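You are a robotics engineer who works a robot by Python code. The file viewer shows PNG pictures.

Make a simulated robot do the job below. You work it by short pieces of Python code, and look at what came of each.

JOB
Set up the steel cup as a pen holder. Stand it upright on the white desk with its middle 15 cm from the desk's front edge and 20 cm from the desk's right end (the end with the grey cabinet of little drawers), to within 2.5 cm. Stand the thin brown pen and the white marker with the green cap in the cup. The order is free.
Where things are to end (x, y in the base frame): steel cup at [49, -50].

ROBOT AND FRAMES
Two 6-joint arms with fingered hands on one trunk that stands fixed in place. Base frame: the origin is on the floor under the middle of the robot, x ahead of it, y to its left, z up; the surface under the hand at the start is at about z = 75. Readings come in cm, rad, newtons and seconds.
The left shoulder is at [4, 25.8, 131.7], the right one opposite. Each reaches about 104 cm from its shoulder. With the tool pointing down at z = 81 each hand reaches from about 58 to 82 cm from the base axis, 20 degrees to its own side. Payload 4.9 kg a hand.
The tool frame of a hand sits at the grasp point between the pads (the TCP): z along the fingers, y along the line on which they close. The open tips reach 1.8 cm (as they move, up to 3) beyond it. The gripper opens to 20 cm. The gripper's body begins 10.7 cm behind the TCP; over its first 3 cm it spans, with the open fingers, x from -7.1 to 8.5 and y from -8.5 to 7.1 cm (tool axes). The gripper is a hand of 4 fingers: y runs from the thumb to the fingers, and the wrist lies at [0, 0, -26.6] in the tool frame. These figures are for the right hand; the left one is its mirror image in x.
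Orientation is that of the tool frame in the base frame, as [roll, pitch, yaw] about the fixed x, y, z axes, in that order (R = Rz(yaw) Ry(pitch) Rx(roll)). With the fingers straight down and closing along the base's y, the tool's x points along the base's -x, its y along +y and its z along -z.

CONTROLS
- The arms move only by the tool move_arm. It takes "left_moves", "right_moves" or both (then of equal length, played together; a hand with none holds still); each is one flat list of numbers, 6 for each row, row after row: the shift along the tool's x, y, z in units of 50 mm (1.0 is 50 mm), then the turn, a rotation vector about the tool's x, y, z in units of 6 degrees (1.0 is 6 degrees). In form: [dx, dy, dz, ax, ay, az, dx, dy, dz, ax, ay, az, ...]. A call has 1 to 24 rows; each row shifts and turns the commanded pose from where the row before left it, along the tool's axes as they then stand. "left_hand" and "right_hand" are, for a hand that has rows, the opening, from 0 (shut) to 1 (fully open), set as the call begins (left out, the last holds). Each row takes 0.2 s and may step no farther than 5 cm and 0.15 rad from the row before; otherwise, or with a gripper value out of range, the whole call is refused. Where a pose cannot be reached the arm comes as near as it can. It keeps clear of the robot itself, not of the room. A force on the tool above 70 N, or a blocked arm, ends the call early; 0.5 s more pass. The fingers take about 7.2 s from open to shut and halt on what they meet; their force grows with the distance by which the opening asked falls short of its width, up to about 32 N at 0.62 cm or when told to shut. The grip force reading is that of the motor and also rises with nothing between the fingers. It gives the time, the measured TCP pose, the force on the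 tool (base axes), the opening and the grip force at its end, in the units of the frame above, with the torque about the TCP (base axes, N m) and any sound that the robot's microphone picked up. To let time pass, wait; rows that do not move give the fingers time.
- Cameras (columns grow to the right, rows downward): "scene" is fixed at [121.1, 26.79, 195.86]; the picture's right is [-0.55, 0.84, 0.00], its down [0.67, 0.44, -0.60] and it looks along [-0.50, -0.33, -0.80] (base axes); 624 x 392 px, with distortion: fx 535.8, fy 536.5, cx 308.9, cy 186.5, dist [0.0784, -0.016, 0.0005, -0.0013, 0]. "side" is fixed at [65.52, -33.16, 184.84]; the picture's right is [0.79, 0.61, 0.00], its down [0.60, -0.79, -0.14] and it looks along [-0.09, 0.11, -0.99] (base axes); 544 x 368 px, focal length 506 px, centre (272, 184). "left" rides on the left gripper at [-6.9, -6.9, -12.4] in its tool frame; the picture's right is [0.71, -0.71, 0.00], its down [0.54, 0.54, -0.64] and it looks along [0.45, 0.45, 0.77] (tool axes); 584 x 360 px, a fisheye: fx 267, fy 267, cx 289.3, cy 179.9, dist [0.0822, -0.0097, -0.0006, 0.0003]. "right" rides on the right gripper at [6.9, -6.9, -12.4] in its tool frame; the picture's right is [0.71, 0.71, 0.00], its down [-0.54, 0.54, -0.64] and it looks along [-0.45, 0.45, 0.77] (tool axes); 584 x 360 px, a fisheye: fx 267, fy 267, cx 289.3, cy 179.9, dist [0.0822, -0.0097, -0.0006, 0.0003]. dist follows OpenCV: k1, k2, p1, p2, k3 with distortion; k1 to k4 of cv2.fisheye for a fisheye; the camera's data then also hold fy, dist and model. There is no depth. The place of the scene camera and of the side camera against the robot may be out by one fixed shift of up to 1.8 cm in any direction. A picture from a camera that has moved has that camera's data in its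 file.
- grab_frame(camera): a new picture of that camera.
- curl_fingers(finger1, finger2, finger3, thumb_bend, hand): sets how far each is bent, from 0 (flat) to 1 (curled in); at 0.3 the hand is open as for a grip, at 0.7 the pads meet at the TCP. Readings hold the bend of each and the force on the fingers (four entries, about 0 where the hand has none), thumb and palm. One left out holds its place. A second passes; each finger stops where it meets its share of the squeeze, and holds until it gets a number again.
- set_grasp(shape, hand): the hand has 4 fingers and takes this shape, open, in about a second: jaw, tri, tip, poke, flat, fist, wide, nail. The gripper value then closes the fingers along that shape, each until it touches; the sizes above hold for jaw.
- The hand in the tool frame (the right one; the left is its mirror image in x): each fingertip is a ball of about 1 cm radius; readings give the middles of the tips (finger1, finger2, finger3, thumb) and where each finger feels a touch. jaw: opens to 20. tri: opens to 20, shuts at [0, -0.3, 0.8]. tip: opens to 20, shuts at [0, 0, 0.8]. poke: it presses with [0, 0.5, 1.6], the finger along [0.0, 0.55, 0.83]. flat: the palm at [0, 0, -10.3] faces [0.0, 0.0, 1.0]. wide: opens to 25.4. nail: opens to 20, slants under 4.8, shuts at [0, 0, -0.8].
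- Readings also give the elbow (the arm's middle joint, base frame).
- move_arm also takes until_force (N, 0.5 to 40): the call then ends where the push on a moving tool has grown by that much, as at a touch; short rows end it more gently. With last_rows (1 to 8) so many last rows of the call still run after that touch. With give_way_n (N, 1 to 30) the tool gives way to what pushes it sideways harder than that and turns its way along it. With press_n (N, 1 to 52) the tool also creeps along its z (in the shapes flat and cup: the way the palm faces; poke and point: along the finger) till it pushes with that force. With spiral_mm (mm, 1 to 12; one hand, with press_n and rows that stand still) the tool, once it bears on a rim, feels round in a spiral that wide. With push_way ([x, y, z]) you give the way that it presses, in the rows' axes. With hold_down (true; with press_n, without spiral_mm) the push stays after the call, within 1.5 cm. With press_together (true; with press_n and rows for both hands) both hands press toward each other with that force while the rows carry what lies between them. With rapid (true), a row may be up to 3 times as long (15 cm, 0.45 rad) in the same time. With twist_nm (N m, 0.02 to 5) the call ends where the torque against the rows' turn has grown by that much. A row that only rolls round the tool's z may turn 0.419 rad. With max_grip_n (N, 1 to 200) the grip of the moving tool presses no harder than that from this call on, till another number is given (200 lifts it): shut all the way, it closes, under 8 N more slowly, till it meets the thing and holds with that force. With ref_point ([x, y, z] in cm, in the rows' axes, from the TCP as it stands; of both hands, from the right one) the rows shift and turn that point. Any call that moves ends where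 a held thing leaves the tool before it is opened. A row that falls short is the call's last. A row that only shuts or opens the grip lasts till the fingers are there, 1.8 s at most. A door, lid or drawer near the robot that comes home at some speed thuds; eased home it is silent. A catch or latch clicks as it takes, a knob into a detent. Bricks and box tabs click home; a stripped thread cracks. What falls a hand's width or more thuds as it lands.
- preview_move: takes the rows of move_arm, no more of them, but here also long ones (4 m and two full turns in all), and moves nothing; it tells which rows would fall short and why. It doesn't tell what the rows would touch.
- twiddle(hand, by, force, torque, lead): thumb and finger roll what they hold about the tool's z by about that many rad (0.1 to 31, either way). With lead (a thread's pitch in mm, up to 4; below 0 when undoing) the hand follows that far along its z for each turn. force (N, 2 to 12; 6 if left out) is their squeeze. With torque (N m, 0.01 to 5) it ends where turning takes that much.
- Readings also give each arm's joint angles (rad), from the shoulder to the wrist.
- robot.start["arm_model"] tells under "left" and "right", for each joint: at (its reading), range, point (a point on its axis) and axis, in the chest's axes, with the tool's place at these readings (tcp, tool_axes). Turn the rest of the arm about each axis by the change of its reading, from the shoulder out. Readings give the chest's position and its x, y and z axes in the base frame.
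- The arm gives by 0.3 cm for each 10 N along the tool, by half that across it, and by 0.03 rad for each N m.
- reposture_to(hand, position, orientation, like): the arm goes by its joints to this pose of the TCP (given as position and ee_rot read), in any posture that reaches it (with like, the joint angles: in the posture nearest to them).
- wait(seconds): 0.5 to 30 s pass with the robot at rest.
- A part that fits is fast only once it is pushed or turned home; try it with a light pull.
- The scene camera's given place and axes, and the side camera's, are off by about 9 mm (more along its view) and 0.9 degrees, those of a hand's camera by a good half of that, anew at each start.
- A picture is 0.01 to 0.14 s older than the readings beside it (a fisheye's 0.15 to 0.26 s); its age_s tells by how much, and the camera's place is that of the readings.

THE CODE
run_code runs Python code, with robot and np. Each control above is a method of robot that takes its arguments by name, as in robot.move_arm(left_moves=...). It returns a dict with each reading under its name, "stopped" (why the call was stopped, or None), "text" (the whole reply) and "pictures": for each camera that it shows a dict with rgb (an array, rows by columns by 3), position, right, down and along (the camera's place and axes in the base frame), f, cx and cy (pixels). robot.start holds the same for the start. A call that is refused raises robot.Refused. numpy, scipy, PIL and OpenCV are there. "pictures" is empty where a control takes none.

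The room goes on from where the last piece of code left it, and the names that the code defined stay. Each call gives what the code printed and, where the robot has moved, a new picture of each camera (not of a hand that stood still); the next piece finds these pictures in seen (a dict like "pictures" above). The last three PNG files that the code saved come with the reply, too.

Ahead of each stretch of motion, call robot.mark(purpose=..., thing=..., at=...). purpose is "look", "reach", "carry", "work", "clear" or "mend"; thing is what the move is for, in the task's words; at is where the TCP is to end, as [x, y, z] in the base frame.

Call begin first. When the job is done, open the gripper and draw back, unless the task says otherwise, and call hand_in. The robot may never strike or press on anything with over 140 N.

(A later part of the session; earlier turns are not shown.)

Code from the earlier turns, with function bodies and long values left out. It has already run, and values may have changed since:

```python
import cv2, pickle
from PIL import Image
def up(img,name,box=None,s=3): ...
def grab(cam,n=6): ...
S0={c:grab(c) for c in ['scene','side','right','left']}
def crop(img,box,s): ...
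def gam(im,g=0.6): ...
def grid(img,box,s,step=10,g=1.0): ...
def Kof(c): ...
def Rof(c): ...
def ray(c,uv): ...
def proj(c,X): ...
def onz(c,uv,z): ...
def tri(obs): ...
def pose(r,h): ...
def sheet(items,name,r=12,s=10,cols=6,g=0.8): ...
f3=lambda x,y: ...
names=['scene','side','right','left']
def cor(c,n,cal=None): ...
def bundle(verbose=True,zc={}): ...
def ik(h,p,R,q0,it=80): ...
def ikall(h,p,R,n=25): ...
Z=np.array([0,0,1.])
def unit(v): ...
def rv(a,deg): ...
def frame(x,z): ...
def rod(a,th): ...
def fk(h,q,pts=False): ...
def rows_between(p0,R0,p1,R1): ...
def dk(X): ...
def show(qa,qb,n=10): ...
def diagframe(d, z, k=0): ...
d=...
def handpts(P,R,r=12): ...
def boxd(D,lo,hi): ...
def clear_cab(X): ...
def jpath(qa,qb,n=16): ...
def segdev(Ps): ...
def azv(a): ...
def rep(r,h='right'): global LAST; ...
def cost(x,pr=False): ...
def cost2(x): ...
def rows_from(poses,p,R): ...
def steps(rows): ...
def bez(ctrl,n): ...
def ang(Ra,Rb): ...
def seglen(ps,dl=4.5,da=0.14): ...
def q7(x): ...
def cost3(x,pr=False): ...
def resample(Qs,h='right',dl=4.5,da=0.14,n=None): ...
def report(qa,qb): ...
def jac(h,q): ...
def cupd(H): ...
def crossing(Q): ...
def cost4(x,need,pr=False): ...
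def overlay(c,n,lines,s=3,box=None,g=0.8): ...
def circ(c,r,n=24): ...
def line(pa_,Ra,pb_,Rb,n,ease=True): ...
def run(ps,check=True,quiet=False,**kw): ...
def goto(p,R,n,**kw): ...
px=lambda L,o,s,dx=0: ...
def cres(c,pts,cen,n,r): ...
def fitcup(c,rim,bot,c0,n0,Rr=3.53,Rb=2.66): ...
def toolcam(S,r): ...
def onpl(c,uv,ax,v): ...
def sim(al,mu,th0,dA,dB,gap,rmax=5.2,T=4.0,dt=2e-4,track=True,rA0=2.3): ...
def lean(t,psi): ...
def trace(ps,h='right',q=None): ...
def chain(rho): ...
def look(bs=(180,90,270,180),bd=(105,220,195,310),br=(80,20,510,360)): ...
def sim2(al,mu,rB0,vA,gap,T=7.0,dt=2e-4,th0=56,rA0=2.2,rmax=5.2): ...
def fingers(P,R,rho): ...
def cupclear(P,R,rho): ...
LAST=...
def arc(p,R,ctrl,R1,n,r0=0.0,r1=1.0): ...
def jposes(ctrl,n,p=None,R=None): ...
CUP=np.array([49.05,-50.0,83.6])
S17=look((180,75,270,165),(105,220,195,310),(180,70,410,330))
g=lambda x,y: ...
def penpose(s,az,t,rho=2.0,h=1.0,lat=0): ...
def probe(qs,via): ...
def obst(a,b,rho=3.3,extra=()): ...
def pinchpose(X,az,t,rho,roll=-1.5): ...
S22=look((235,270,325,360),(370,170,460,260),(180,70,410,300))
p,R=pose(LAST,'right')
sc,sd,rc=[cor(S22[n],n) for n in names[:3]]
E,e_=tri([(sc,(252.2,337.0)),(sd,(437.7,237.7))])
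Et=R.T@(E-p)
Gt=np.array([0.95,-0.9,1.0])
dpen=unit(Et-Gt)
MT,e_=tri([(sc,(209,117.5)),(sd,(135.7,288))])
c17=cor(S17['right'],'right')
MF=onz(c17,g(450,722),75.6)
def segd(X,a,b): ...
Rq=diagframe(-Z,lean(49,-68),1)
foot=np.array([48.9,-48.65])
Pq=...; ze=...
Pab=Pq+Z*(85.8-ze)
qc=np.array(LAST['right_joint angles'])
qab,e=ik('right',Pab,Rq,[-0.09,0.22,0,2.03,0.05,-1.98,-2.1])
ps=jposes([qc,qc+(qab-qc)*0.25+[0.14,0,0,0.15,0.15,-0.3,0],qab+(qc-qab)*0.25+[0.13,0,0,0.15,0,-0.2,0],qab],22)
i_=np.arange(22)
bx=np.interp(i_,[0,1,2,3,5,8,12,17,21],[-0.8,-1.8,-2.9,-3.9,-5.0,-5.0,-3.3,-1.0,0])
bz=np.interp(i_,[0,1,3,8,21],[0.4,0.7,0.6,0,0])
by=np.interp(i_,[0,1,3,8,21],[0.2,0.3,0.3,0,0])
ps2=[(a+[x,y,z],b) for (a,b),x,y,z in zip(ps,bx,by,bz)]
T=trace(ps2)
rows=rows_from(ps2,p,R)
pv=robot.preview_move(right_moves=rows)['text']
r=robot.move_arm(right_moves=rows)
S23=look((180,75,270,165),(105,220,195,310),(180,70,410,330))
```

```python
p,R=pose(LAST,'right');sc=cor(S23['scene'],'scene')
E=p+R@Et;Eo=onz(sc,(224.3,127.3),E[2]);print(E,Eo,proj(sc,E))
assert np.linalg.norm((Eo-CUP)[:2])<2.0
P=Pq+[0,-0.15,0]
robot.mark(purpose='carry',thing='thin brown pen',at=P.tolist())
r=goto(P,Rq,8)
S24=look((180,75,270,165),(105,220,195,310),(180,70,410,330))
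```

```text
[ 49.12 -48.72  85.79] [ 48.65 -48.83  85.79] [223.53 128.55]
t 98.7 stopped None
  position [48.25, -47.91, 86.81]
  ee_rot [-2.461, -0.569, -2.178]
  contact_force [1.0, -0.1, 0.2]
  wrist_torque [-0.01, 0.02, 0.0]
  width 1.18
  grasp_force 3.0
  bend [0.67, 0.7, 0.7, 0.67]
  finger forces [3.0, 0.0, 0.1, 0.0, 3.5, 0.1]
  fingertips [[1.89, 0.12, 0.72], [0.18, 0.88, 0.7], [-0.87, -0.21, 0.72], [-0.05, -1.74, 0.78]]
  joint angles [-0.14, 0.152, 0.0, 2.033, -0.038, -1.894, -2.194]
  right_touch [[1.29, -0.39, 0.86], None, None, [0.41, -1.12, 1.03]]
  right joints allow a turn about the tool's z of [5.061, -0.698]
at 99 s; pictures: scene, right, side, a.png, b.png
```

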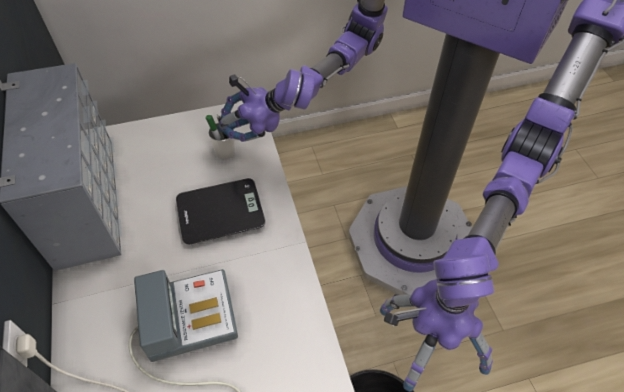

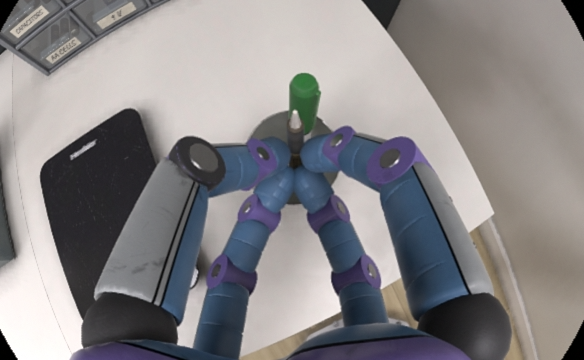

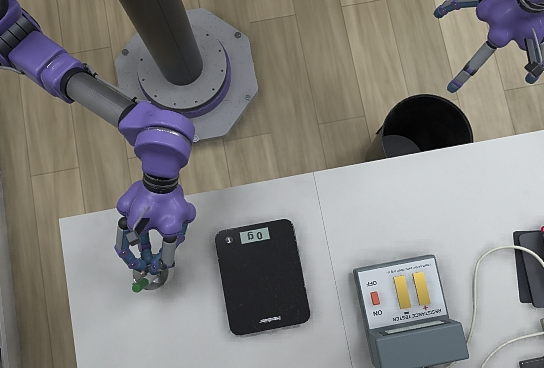

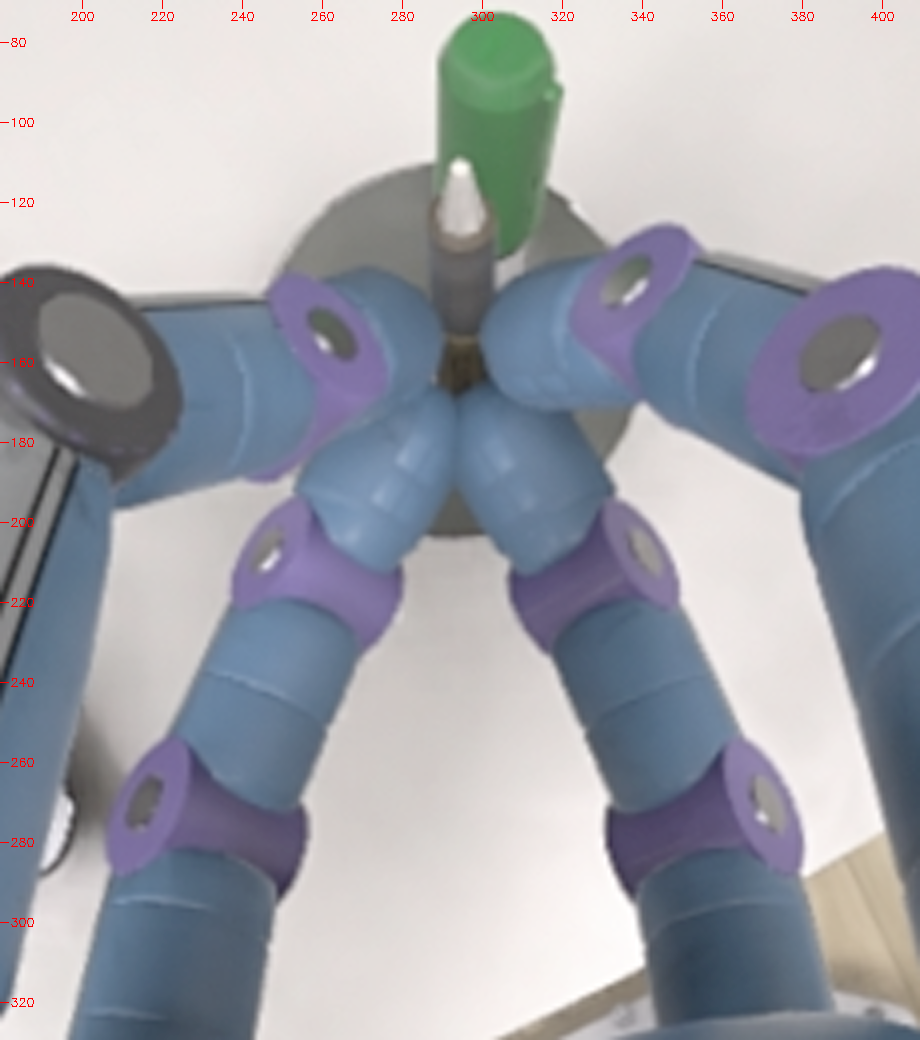

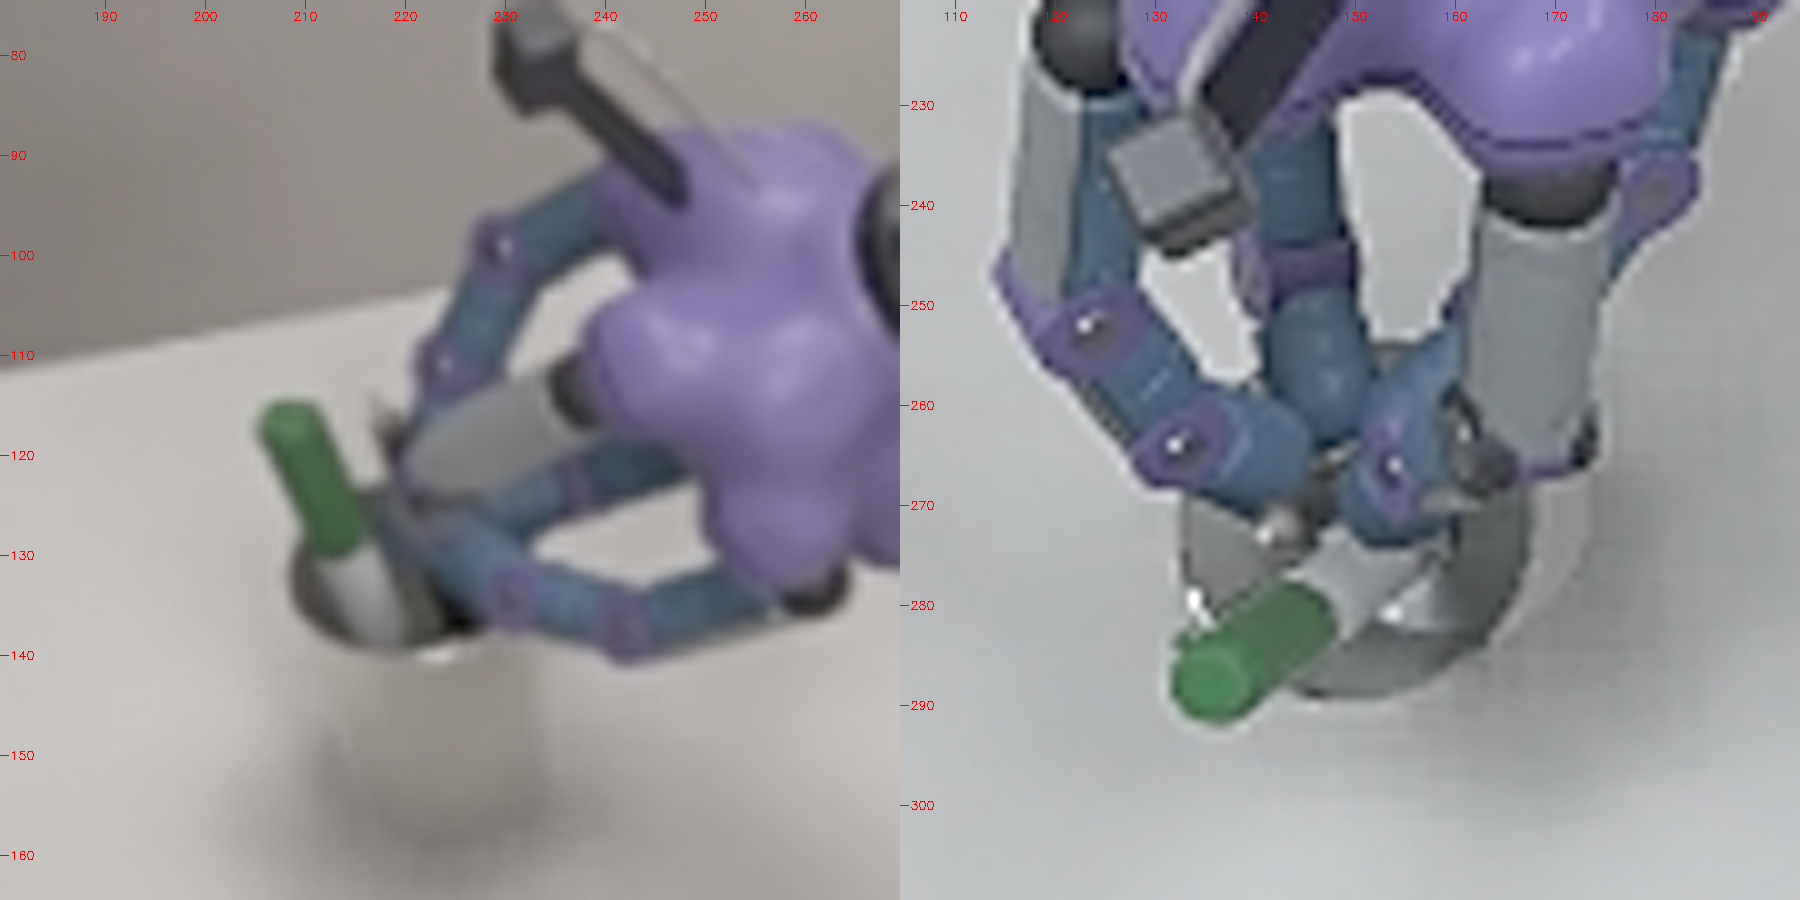

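```python
robot.mark(purpose='clear',thing='thin brown pen',at=[48,-38,101])
r=robot.move_arm(right_moves=[0]*12,right_hand=0.135);rep(r)
S25=look((180,75,270,165),(105,220,195,310),(180,50,410,330))
```

```text
t 100.3 stopped None
  position [48.3, -47.89, 86.71]
  ee_rot [-2.462, -0.566, -2.179]
  contact_force [0.1, 0.4, 3.1]
  wrist_torque [-0.01, 0.0, -0.01]
  width 2.71
  grasp_force 0.0
  bend [0.65, 0.65, 0.65, 0.64]
  finger forces [0.0, 1.2, 1.3, 0.0, 0.0, 0.0]
  fingertips [[2.4, 0.01, 0.79], [0.14, 2.2, 0.81], [-2.3, -0.06, 0.87], [-0.01, -2.33, 0.78]]
  joint angles [-0.14, 0.152, 0.0, 2.035, -0.037, -1.897, -2.194]
  left_mean force [0.13, 0.36, -0.06]
  right_mean force [0.05, -0.12, 0.63]
  right_touch [None, [-0.53, 2.87, 1.45], [-2.91, 0.5, 1.44], None]
  right joints allow a turn about the tool's z of [5.061, -0.698]
at 100 s; pictures: scene, right, side, a.png, b.png
```

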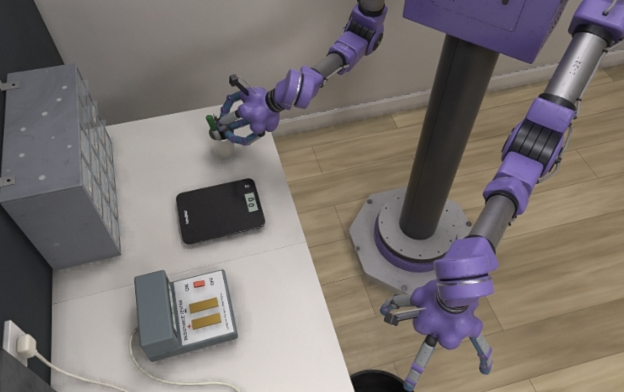

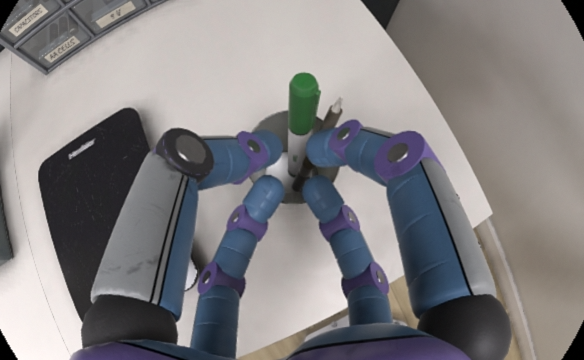

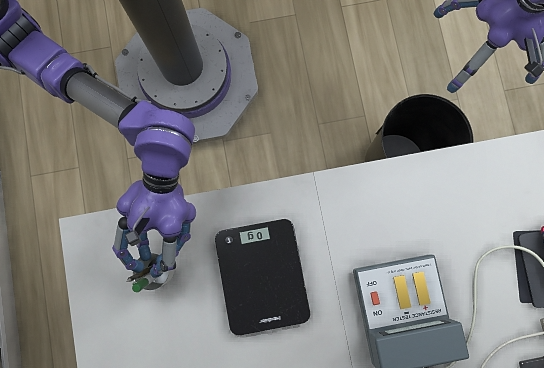

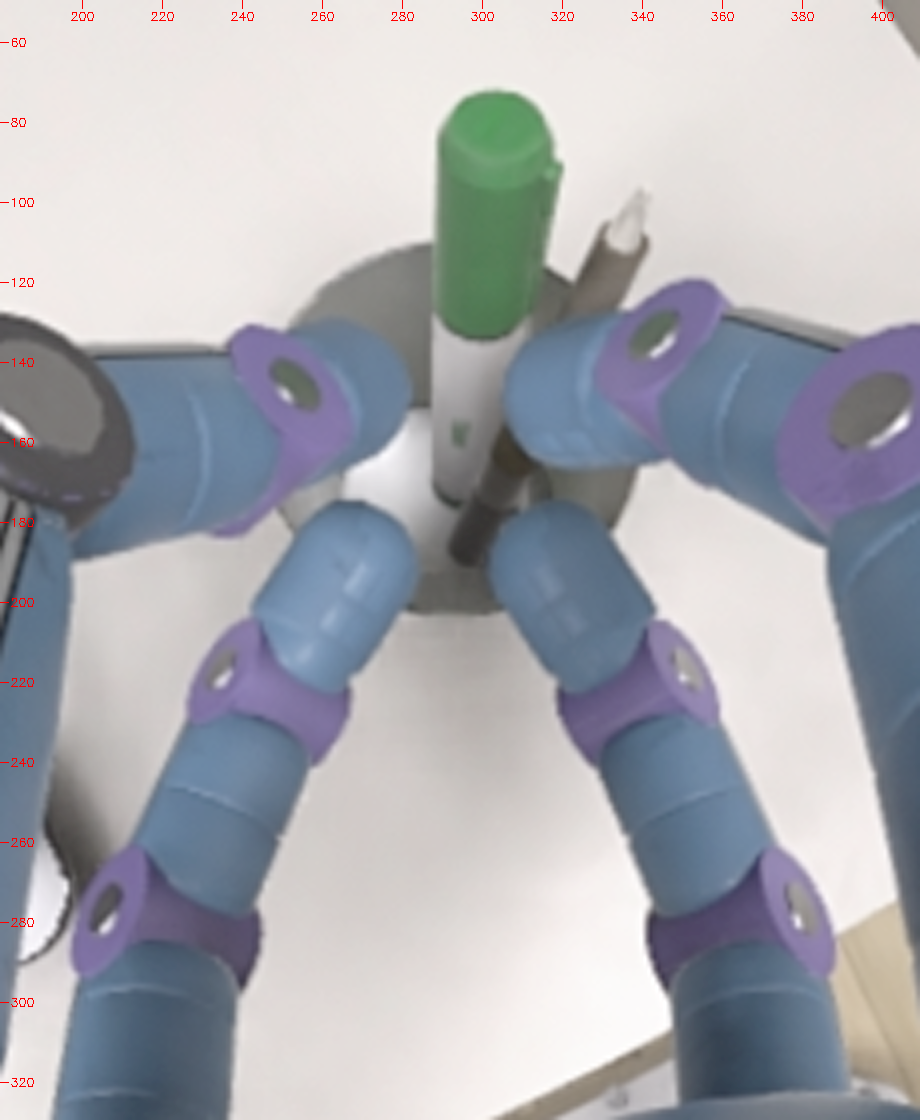

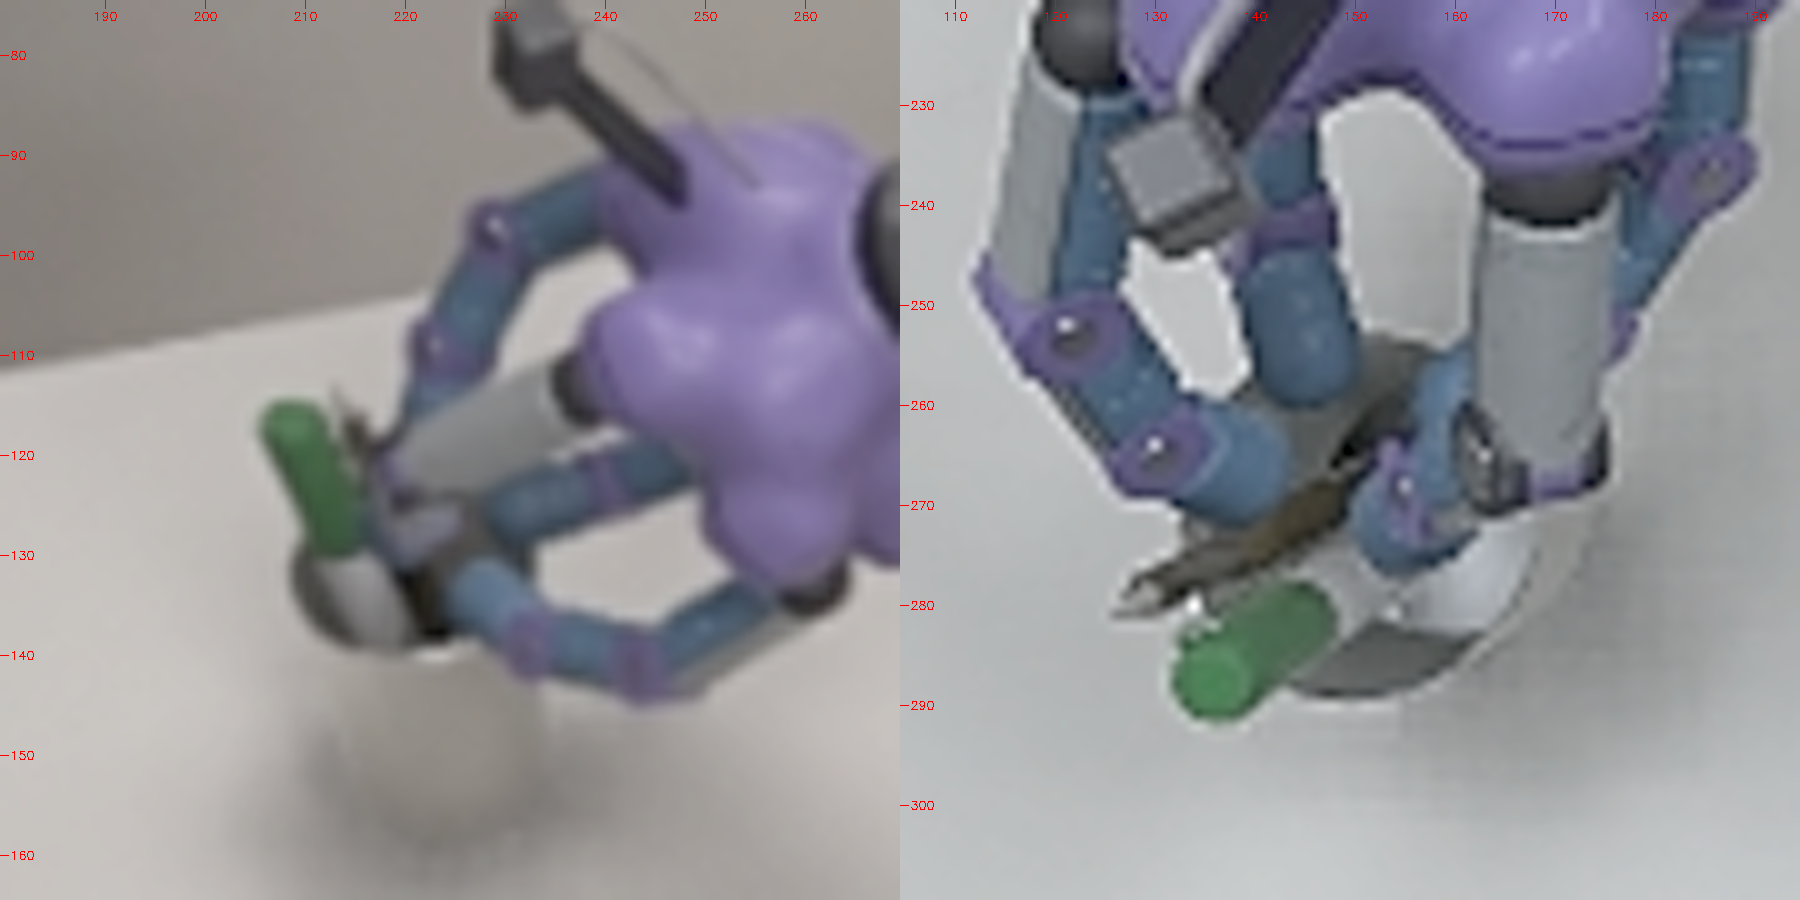

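```python
p,R=pose(LAST,'right')
Pe=p+np.array([-1.5,8,16])
robot.mark(purpose='clear',thing='thin brown pen',at=Pe.tolist())
r=run(arc(p,R,[p+[0,0,2],p+[-0.4,1.2,4]],R,4))
p,R=pose(LAST,'right')
ps=line(p,R,Pe,diagframe(-Z,lean(55,-62),1),9);print(trace(ps)[-1])
r=run(ps,right_hand=0.6)
S26={c:grab(c,5) for c in ['scene','side','right']}
Image.fromarray(np.hstack([grid(S26['scene']['rgb'],(190,105,250,165),12,10,0.8),overlay(S26['side'],'side',[circ([49,-50,83.6],3.5)],12,(120,243,180,303))])).save('a.png')
d=np.abs(S26['side']['rgb'].astype(int)-S0['side']['rgb']).clip(0,85).astype(np.uint8)*3
Image.fromarray(cv2.resize(d,None,fx=2,fy=2)).save('b.png')
```

```text
t 101.6 stopped None
  position [47.86, -46.69, 90.8]
  ee_rot [-2.462, -0.566, -2.178]
  contact_force [0.1, -0.4, -0.8]
  wrist_torque [0.01, 0.04, 0.02]
  width 2.72
  grasp_force 0.1
  bend [0.65, 0.64, 0.64, 0.64]
  finger forces [0.0, 0.1, 0.0, 0.1, 0.0, 0.0]
  fingertips [[2.4, 0.01, 0.79], [-0.04, 2.32, 0.9], [-2.44, -0.04, 0.93], [-0.01, -2.33, 0.78]]
  joint angles [-0.115, 0.117, 0.0, 2.122, -0.012, -2.005, -2.222]
  right joints allow a turn about the tool's z of [5.236, -0.698]
[-0.1  -0.4   0.    2.35 -0.64 -1.63 -2.86  2.11]
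Traceback (most recent call last):
  File "code79", line 8, in <module>
    r=run(ps,right_hand=0.6)
  File "code24", line 9, in run
    pv=robot.preview_move(right_moves=rows)['text'];assert 'every row is in reach' in pv,pv
                                                           ^^^^^^^^^^^^^^^^^^^^^^^^^^^^^
AssertionError: right hand would fall short: row 6, 7, 8, 9 (row 6: the arm would meet the robot's body; short by 1.6 cm and 0.017 rad; no clear posture reaches the last pose from here; it does with the tool turned by [0.227, 0.122, 0.0] rad about the base axes)
right fingertips at the last pose, as now bent (base frame): [[46.0, -42.2, 103.5], [45.3, -40.5, 100.7], [48.1, -39.0, 100.7], [48.9, -40.6, 103.5]]
at 102 s; pictures: scene, right, side
```

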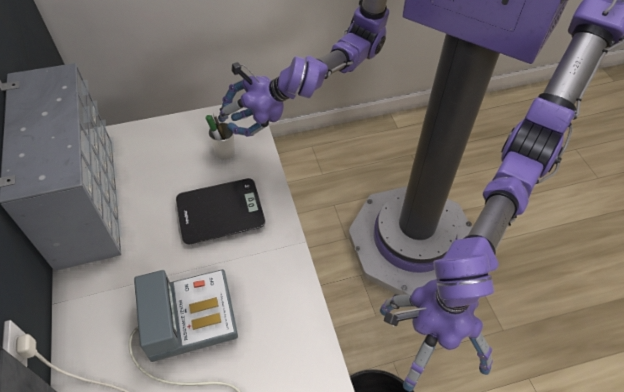

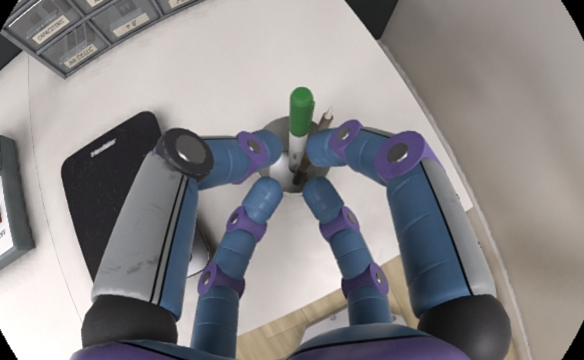

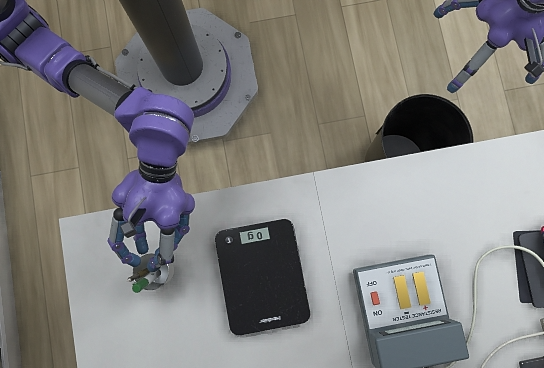

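```python
p,R=pose(LAST,'right');Pe=np.array([57,-41,105.])
ps=arc(p,R,[p+[0.5,1,7],Pe],diagframe(-Z,lean(52,-55),1),10);T=trace(ps);print(T.min(0),T.max(0))
robot.mark(purpose='clear',thing='thin brown pen',at=Pe.tolist())
r=run(ps,right_hand=0.6)
S26={c:grab(c,5) for c in ['scene','side','right']}
Image.fromarray(np.hstack([grid(S26['scene']['rgb'],(190,105,250,165),12,10,0.8),overlay(S26['side'],'side',[circ([49,-50,83.6],3.5)],12,(120,243,180,303))])).save('a.png')
d=np.abs(S26['scene']['rgb'].astype(int)-S0['scene']['rgb']).clip(0,85).astype(np.uint8)*3
Image.fromarray(cv2.resize(d,None,fx=2,fy=2)).save('b.png')
print(dk(np.array([49.05,-49.95,83.6])))
```

```text
[-0.11 -0.11  0.    2.14 -0.14 -2.06 -2.68  0.  ] [ 0.19  0.11  0.    2.21  0.   -2.01 -2.24  0.  ]
t 104.1 stopped None
  position [57.11, -41.01, 104.96]
  ee_rot [-2.409, -0.593, -1.972]
  contact_force [-0.3, -0.3, 0.9]
  wrist_torque [-0.01, -0.01, 0.01]
  width 11.89
  grasp_force 0.0
  bend [0.46, 0.46, 0.46, 0.46]
  finger forces [0.0, 0.0, 0.0, 0.0, 0.0, 0.0]
  fingertips [[6.93, -0.05, 0.8], [0.0, 7.07, 0.77], [-7.06, -0.05, 0.78], [0.03, -6.89, 0.85]]
  joint angles [0.195, -0.106, 0.0, 2.154, -0.129, -2.014, -2.679]
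  right joints allow a turn about the tool's z of [5.585, -0.349]
[19.64 14.69 83.6 ]
at 104 s; pictures: scene, right, side, a.png, b.png
```

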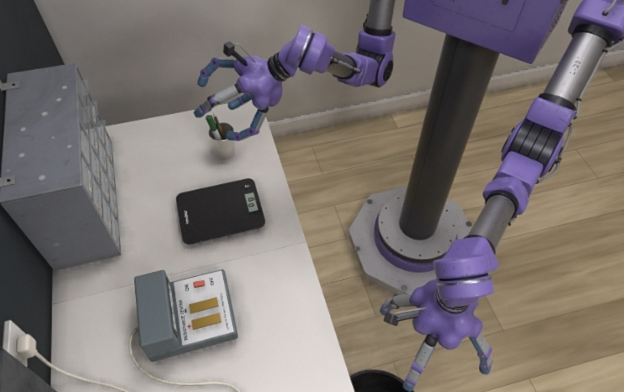

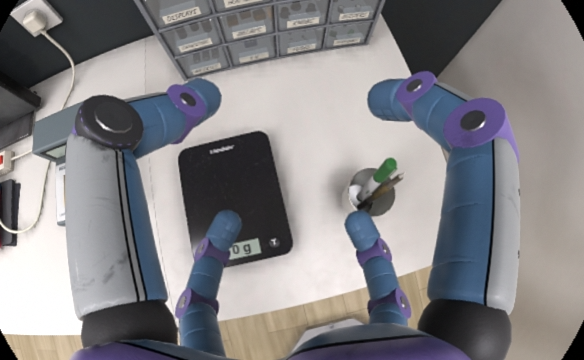

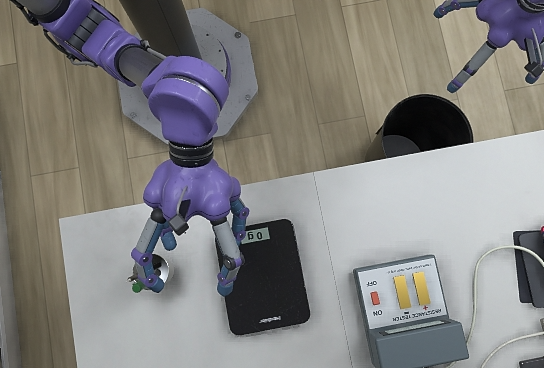

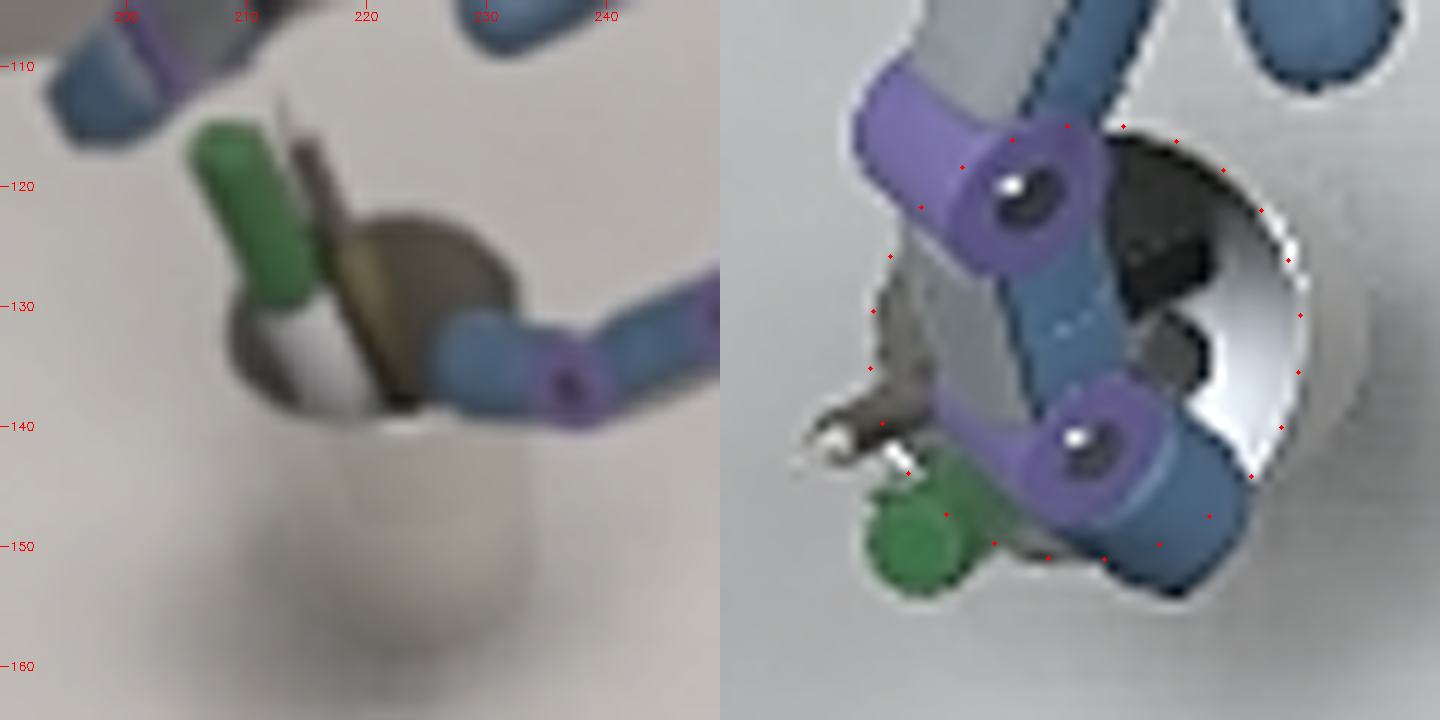

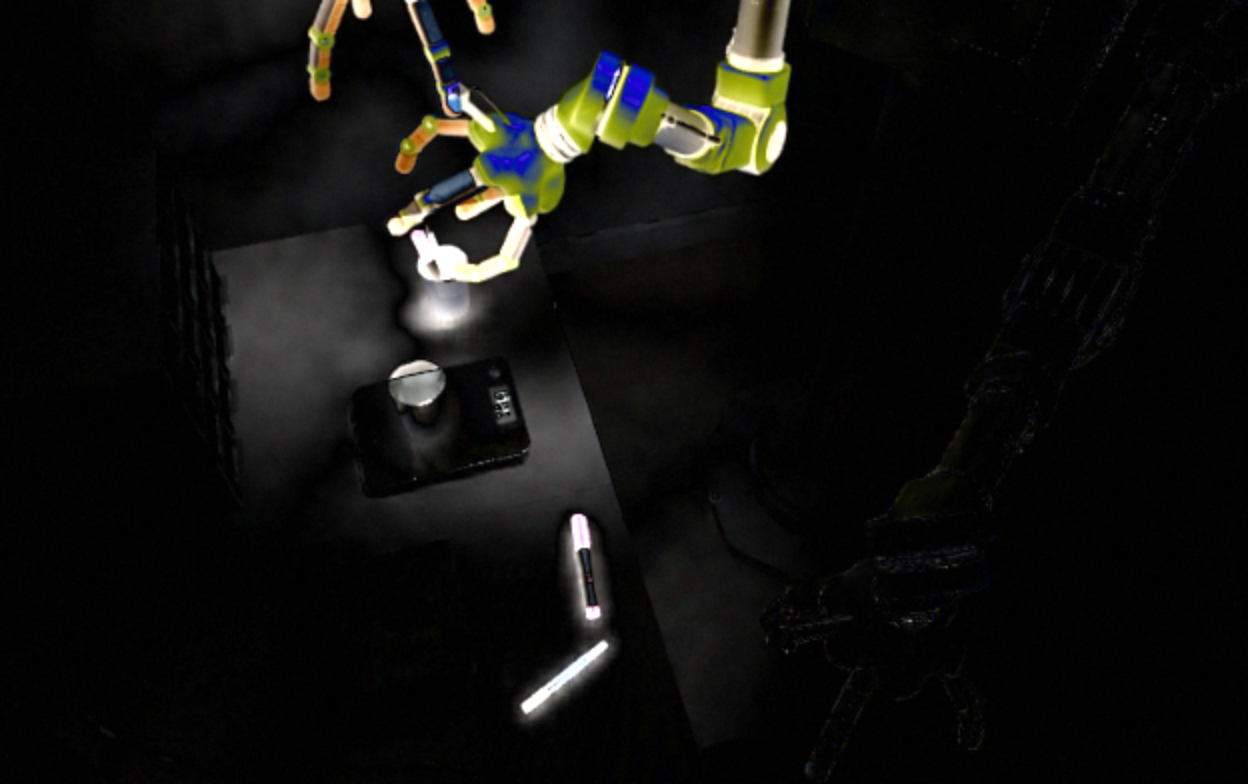

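Request:
hand_in()

```text
Handed in.
```

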